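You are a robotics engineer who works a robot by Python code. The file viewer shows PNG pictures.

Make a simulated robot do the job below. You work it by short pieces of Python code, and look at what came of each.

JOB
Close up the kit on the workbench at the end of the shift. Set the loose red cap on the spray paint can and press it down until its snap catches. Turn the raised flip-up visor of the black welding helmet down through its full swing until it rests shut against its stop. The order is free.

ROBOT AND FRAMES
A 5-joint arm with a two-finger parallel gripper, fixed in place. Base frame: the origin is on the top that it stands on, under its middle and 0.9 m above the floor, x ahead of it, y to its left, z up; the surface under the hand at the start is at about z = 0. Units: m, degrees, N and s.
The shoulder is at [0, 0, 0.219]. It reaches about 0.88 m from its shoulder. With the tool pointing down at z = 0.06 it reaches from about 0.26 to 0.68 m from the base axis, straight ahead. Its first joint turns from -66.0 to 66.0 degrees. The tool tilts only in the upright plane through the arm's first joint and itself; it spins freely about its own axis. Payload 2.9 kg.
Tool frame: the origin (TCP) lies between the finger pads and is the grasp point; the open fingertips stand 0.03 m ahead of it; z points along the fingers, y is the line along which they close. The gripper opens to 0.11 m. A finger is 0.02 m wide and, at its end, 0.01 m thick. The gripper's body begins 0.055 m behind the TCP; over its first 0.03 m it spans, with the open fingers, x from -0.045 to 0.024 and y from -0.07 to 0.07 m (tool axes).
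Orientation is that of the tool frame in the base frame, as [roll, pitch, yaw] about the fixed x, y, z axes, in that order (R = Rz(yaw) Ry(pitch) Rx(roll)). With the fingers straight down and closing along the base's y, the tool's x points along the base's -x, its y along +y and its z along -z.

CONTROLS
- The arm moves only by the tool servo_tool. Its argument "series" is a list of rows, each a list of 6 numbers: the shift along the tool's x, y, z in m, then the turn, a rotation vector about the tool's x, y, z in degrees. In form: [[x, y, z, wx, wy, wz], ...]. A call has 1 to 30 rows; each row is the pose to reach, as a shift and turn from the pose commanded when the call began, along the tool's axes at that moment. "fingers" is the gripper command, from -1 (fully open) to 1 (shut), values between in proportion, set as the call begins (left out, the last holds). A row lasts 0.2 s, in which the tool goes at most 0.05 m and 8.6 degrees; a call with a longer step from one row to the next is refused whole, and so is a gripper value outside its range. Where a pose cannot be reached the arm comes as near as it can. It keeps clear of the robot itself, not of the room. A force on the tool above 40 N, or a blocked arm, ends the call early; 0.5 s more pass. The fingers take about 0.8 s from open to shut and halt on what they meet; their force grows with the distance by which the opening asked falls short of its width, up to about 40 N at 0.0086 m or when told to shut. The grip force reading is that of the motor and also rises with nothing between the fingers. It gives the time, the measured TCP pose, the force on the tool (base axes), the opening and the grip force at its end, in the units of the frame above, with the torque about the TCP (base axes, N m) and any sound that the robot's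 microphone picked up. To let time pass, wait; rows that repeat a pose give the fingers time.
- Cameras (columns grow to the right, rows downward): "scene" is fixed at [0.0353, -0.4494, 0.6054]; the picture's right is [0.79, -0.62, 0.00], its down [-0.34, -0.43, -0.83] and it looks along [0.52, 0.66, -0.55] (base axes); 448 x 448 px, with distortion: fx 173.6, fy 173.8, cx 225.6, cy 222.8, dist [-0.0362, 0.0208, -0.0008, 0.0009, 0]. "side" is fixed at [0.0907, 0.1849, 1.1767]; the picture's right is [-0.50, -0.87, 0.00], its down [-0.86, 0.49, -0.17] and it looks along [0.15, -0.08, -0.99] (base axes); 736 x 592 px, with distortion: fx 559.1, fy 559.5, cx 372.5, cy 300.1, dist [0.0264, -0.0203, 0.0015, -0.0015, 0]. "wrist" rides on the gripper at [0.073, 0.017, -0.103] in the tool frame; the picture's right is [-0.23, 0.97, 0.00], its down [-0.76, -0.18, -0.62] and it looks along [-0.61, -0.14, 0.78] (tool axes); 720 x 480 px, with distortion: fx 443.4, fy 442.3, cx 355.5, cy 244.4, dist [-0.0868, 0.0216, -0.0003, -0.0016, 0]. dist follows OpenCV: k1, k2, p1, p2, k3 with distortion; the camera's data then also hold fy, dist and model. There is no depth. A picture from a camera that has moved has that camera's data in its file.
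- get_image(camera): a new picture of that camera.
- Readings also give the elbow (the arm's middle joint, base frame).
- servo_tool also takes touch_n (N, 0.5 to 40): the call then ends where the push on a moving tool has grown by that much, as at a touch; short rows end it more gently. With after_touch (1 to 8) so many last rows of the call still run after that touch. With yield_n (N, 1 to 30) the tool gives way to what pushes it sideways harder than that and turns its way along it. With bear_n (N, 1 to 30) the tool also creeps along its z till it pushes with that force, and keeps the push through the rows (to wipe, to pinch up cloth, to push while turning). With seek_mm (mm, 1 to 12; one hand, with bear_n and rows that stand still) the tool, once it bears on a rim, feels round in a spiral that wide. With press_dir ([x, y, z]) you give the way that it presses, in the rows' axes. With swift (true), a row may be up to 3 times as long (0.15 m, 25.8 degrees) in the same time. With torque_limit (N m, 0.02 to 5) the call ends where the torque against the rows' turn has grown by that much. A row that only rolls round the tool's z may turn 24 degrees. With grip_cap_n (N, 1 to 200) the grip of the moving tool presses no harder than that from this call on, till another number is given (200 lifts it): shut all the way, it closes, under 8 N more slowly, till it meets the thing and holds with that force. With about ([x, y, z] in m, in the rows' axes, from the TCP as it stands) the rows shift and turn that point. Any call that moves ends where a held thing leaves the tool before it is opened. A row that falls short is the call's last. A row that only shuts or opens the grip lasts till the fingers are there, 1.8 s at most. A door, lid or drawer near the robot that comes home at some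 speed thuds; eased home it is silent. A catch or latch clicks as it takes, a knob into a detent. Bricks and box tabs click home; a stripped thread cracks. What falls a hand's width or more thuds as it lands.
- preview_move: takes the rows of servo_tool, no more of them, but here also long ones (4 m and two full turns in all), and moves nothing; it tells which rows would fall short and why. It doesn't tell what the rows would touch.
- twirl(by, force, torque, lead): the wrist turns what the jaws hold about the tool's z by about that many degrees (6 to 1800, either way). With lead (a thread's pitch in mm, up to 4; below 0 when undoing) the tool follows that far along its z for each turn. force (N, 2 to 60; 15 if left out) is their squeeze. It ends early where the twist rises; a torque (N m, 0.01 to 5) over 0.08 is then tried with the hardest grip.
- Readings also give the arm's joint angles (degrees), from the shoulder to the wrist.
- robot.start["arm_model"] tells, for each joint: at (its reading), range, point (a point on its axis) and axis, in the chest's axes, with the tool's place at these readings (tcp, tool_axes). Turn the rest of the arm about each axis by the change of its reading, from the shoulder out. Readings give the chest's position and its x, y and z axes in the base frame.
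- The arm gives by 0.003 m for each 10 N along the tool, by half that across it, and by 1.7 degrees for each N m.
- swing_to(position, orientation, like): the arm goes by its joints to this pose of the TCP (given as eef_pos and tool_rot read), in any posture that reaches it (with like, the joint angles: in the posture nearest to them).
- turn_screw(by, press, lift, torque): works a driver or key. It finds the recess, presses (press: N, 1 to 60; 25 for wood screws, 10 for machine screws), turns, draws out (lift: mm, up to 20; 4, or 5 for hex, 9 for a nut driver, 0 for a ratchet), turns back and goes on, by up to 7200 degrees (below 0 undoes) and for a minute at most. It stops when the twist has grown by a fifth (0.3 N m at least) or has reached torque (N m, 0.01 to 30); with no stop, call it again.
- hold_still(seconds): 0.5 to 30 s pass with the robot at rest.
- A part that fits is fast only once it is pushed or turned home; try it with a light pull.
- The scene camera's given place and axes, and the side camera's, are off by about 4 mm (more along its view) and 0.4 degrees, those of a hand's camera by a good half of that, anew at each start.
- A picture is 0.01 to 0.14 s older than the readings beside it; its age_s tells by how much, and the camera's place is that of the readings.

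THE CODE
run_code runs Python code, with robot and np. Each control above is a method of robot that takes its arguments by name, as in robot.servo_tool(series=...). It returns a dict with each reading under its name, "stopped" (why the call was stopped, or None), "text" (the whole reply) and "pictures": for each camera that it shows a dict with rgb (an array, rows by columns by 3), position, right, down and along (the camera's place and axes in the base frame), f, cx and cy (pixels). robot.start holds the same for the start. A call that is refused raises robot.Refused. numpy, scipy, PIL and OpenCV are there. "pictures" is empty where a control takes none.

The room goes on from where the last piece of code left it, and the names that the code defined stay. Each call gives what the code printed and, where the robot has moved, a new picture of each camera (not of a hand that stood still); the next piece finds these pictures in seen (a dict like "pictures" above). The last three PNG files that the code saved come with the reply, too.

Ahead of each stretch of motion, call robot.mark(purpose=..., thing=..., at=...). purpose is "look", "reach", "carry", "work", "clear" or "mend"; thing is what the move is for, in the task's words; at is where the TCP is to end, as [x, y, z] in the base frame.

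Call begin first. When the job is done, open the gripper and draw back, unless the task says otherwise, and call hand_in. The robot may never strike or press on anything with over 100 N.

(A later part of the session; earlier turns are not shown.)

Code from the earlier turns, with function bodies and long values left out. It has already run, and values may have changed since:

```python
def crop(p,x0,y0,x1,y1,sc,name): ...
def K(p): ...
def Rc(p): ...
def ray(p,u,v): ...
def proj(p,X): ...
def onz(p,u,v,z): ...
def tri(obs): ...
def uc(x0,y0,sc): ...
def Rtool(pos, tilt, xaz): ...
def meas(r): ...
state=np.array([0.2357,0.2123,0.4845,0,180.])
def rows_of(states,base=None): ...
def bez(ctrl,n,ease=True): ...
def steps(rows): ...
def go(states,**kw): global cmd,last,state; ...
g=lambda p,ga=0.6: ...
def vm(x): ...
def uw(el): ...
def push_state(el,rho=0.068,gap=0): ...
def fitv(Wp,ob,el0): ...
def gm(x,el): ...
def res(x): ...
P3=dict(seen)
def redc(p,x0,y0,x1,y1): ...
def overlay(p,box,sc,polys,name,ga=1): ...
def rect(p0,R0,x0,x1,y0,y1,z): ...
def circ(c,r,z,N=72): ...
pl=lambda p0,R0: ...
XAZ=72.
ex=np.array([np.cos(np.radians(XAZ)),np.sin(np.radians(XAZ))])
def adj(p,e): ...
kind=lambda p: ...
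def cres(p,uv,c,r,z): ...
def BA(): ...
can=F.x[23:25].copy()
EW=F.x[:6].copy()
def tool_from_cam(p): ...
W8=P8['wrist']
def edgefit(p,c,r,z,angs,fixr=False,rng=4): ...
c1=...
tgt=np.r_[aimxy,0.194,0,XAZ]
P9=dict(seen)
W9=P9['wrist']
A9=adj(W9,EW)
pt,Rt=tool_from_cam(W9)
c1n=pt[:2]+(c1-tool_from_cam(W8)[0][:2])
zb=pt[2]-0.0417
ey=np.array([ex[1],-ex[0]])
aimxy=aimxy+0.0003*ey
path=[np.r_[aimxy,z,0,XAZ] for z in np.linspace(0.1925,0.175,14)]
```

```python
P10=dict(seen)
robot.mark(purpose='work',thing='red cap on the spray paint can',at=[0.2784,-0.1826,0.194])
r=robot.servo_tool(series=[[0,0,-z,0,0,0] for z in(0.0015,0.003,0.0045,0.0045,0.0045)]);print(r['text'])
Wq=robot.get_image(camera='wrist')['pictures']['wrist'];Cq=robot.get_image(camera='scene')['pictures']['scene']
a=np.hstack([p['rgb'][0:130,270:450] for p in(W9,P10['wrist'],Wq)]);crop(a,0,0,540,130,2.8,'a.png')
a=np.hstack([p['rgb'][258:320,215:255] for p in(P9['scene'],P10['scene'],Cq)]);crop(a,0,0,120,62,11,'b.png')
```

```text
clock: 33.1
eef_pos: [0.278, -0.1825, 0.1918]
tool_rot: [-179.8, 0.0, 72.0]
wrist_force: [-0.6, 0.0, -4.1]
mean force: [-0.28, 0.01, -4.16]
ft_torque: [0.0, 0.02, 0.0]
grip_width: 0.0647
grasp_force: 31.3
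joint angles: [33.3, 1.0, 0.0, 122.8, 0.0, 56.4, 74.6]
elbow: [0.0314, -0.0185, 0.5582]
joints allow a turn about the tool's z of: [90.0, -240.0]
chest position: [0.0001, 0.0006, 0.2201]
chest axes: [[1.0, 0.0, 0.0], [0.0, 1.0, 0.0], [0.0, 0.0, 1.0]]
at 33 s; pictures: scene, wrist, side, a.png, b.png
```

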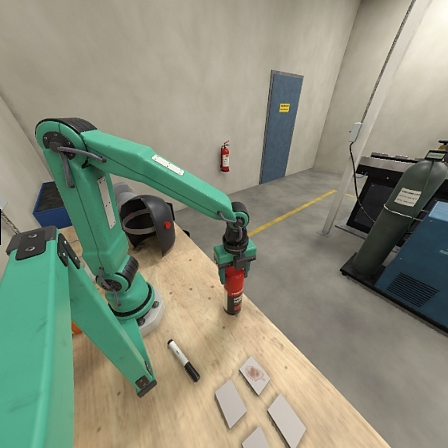

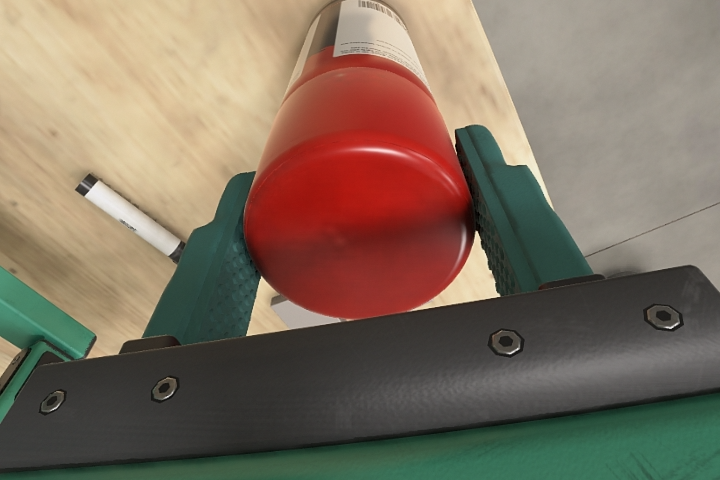

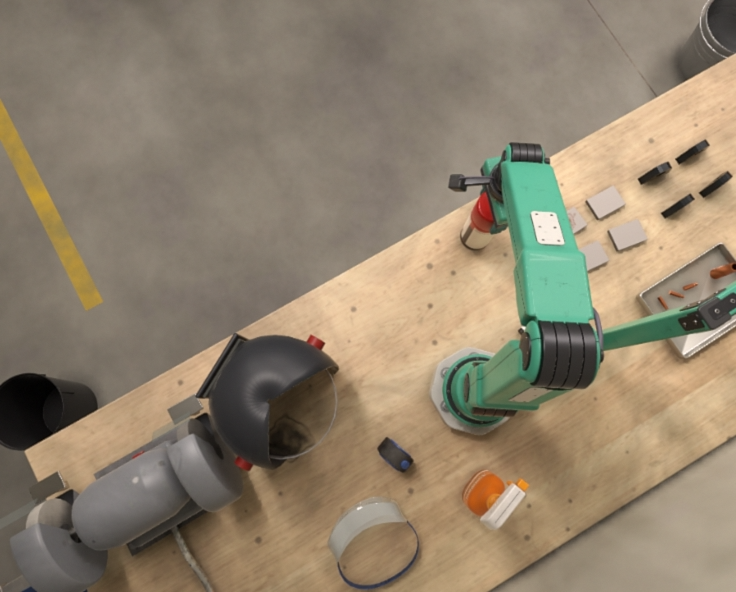

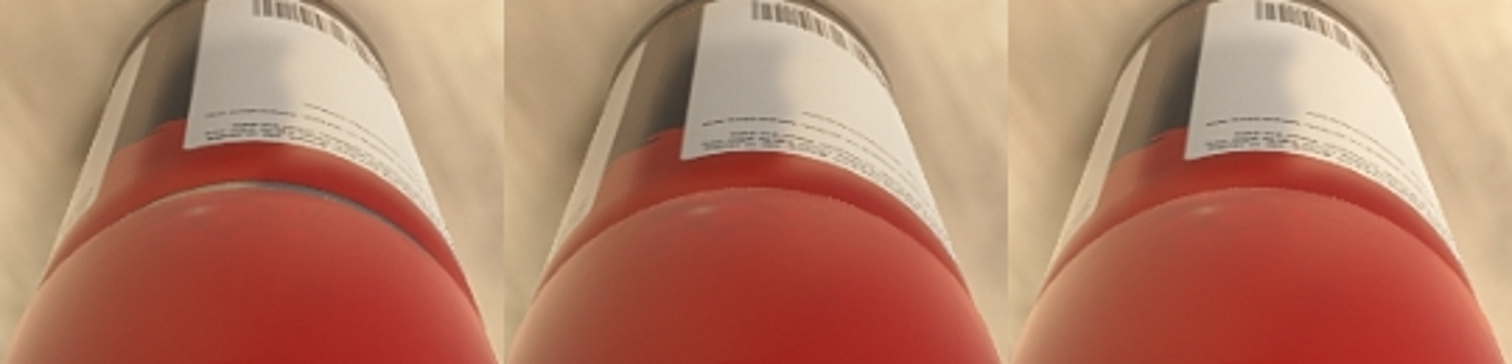

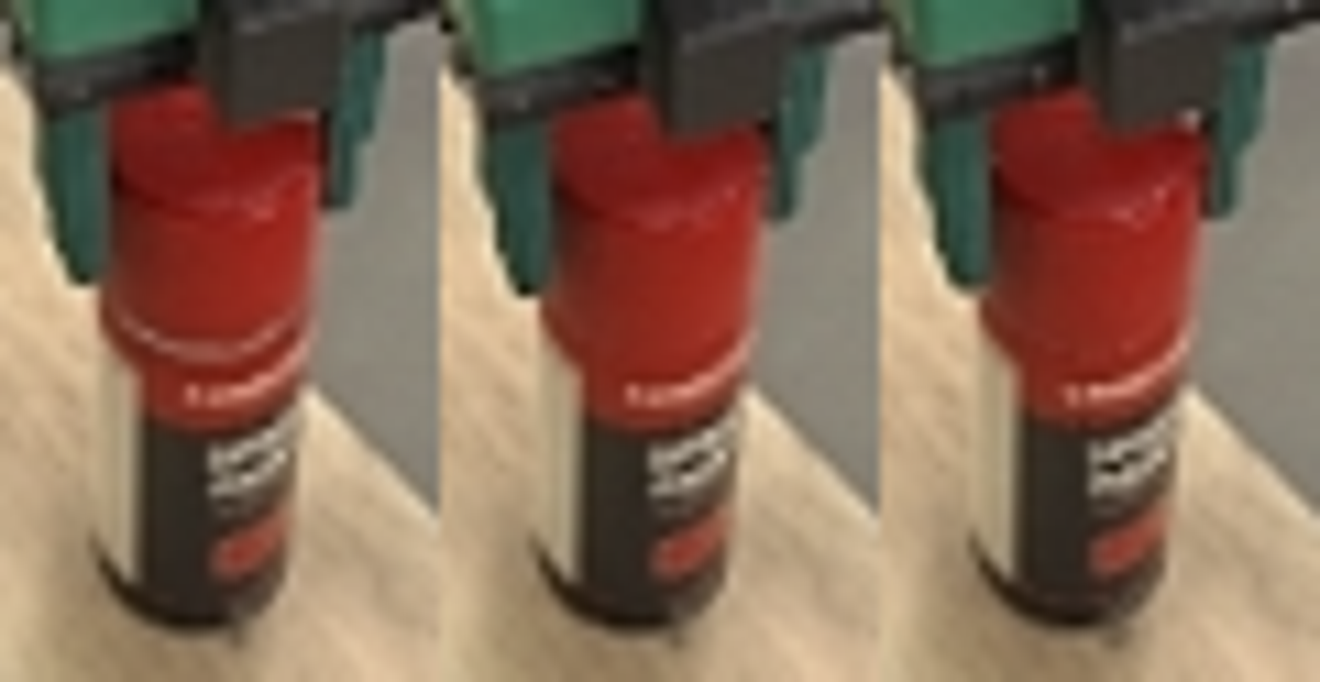

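```python
robot.mark(purpose='work',thing='red cap on the spray paint can',at=[0.2782,-0.1824,0.19])
r=robot.servo_tool(series=[[0,0,z,0,0,0] for z in(0.002,0.0037,0.0048)]);print(r['eef_pos'],r['wrist_force'])
assert r['wrist_force'][2]>-2
robot.mark(purpose='clear',thing='red cap on the spray paint can',at=[0.285,-0.16,0.33])
r=robot.servo_tool(series=[[0,0,0,0,0,0]],fingers=-1);print(r['text'])
assert r['grip_width']>0.09
state=np.r_[r['eef_pos'],0,XAZ];cmd=[state[:3].copy(),Rtool(state[:3],0,XAZ)]
r=go(bez([state,state+[0,0,0.1,0,0],[0.285,-0.16,0.33,0,XAZ]],7))
```

```text
[0.2781, -0.1824, 0.1893] [-1.4, 1.0, 0.8]
clock: 34.9
eef_pos: [0.2786, -0.1829, 0.1879]
tool_rot: [-179.9, 0.0, 72.0]
wrist_force: [-0.3, -0.1, 0.6]
mean force: [-0.45, 0.54, 1.0]
ft_torque: [-0.01, 0.01, 0.01]
grip_width: 0.1102
grasp_force: 0.1
joint angles: [33.3, 1.4, 0.0, 123.1, 0.0, 55.7, 74.6]
elbow: [0.031, -0.0189, 0.5589]
joints allow a turn about the tool's z of: [90.0, -240.0]
chest position: [0.0001, 0.0006, 0.2201]
chest axes: [[1.0, 0.0, 0.0], [0.0, 1.0, 0.0], [0.0, 0.0, 1.0]]
clock: 36.8
eef_pos: [0.2838, -0.1589, 0.3328]
tool_rot: [-179.9, 0.0, 72.0]
wrist_force: [0.1, 0.5, 0.1]
ft_torque: [0.01, -0.02, -0.02]
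grip_width: 0.1102
grasp_force: 0.1
joint angles: [29.2, -7.3, 0.0, 106.6, 0.0, 80.8, 78.7]
elbow: [-0.0114, 0.0064, 0.561]
joints allow a turn about the tool's z of: [90.0, -250.0]
chest position: [0.0001, 0.0006, 0.2201]
chest axes: [[1.0, 0.0, 0.0], [0.0, 1.0, 0.0], [0.0, 0.0, 1.0]]
aim [ 0.285 -0.16   0.33   0.    72.   ] stopped None
at 37 s; pictures: scene, wrist, side
```

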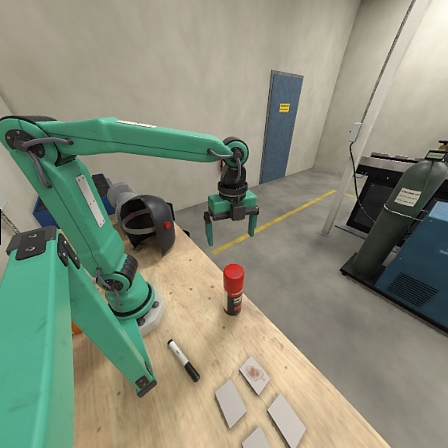

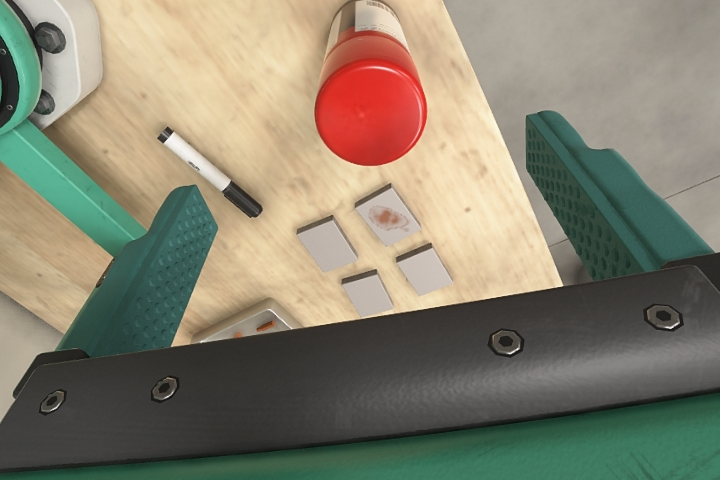

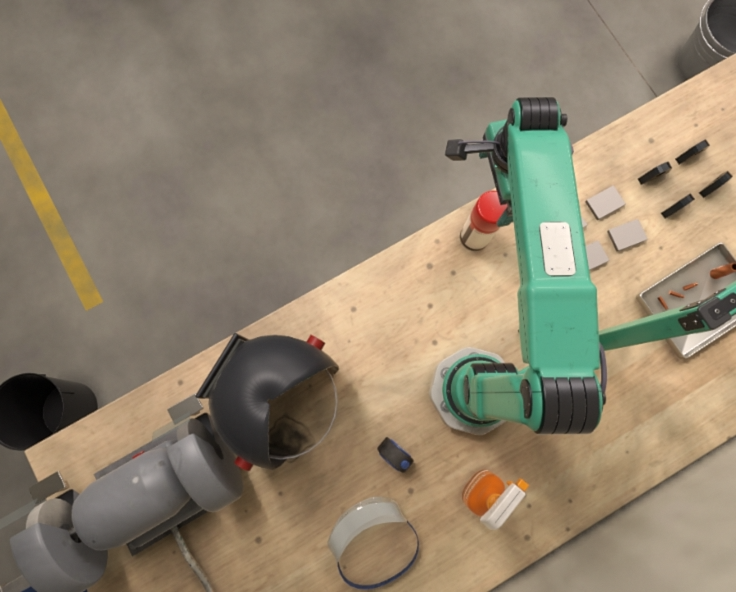

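```python
PF=dict(seen)
a=np.hstack([p['scene']['rgb'][192:232,155:185] for p in(P3,PF)]);crop(a,0,0,60,40,20,'a.png')
crop(PF['scene'],210,255,260,322,13,'b.png')
```

```text
at 37 s; pictures: a.png, b.png
```

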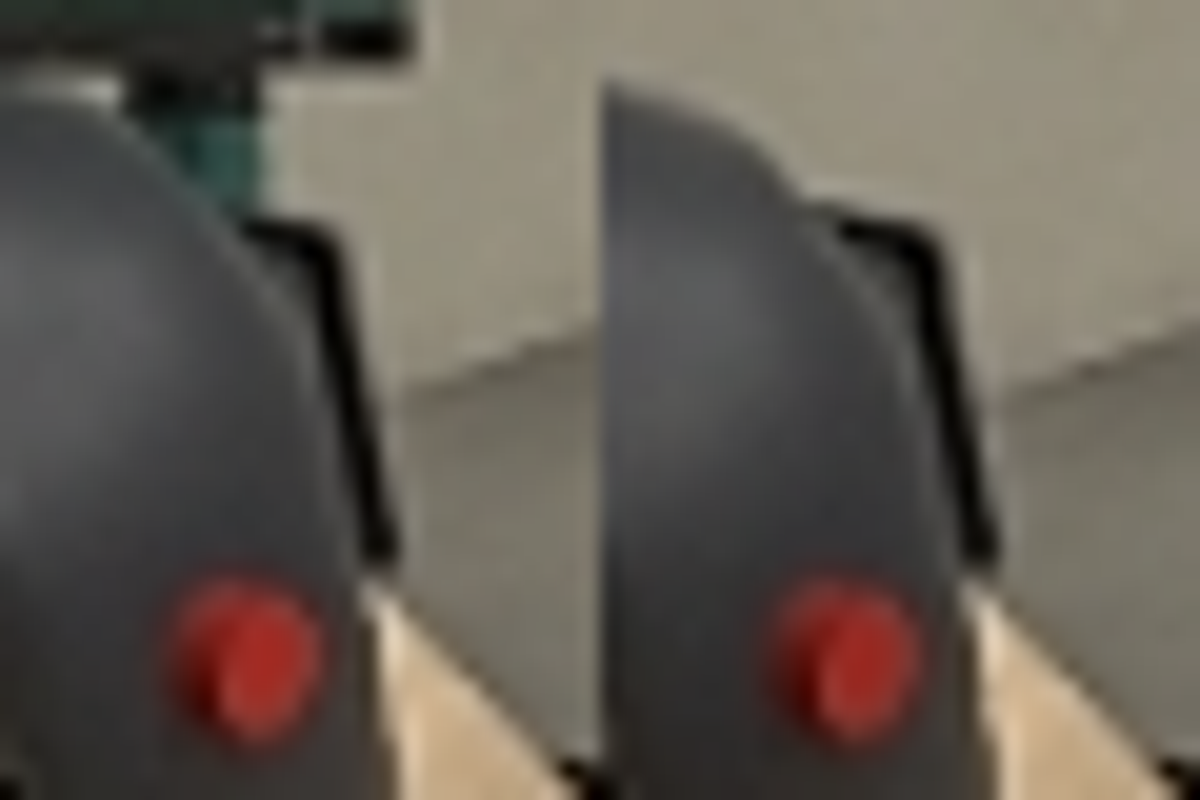

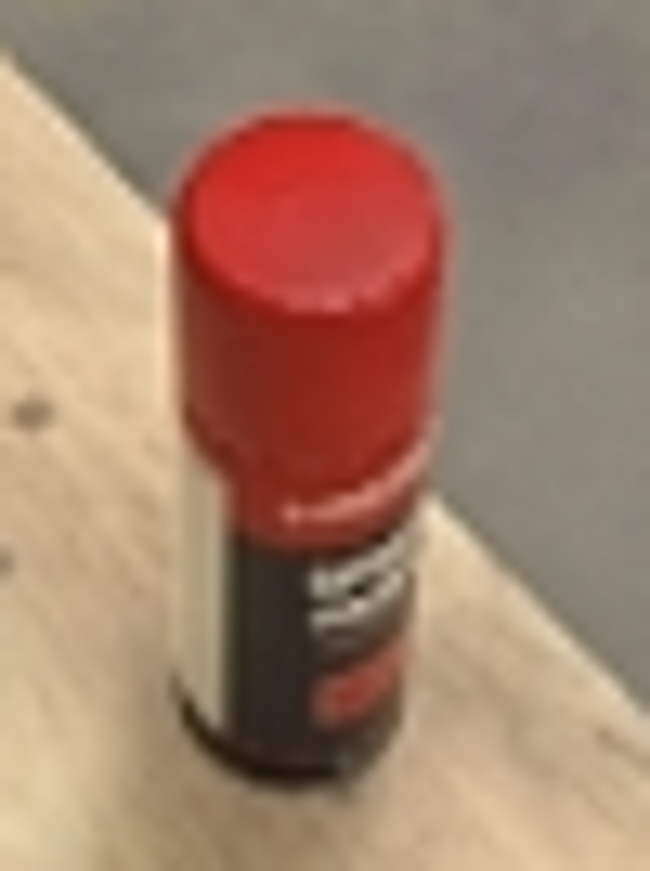

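Request:
hand_in()

```text
Handed in.
```

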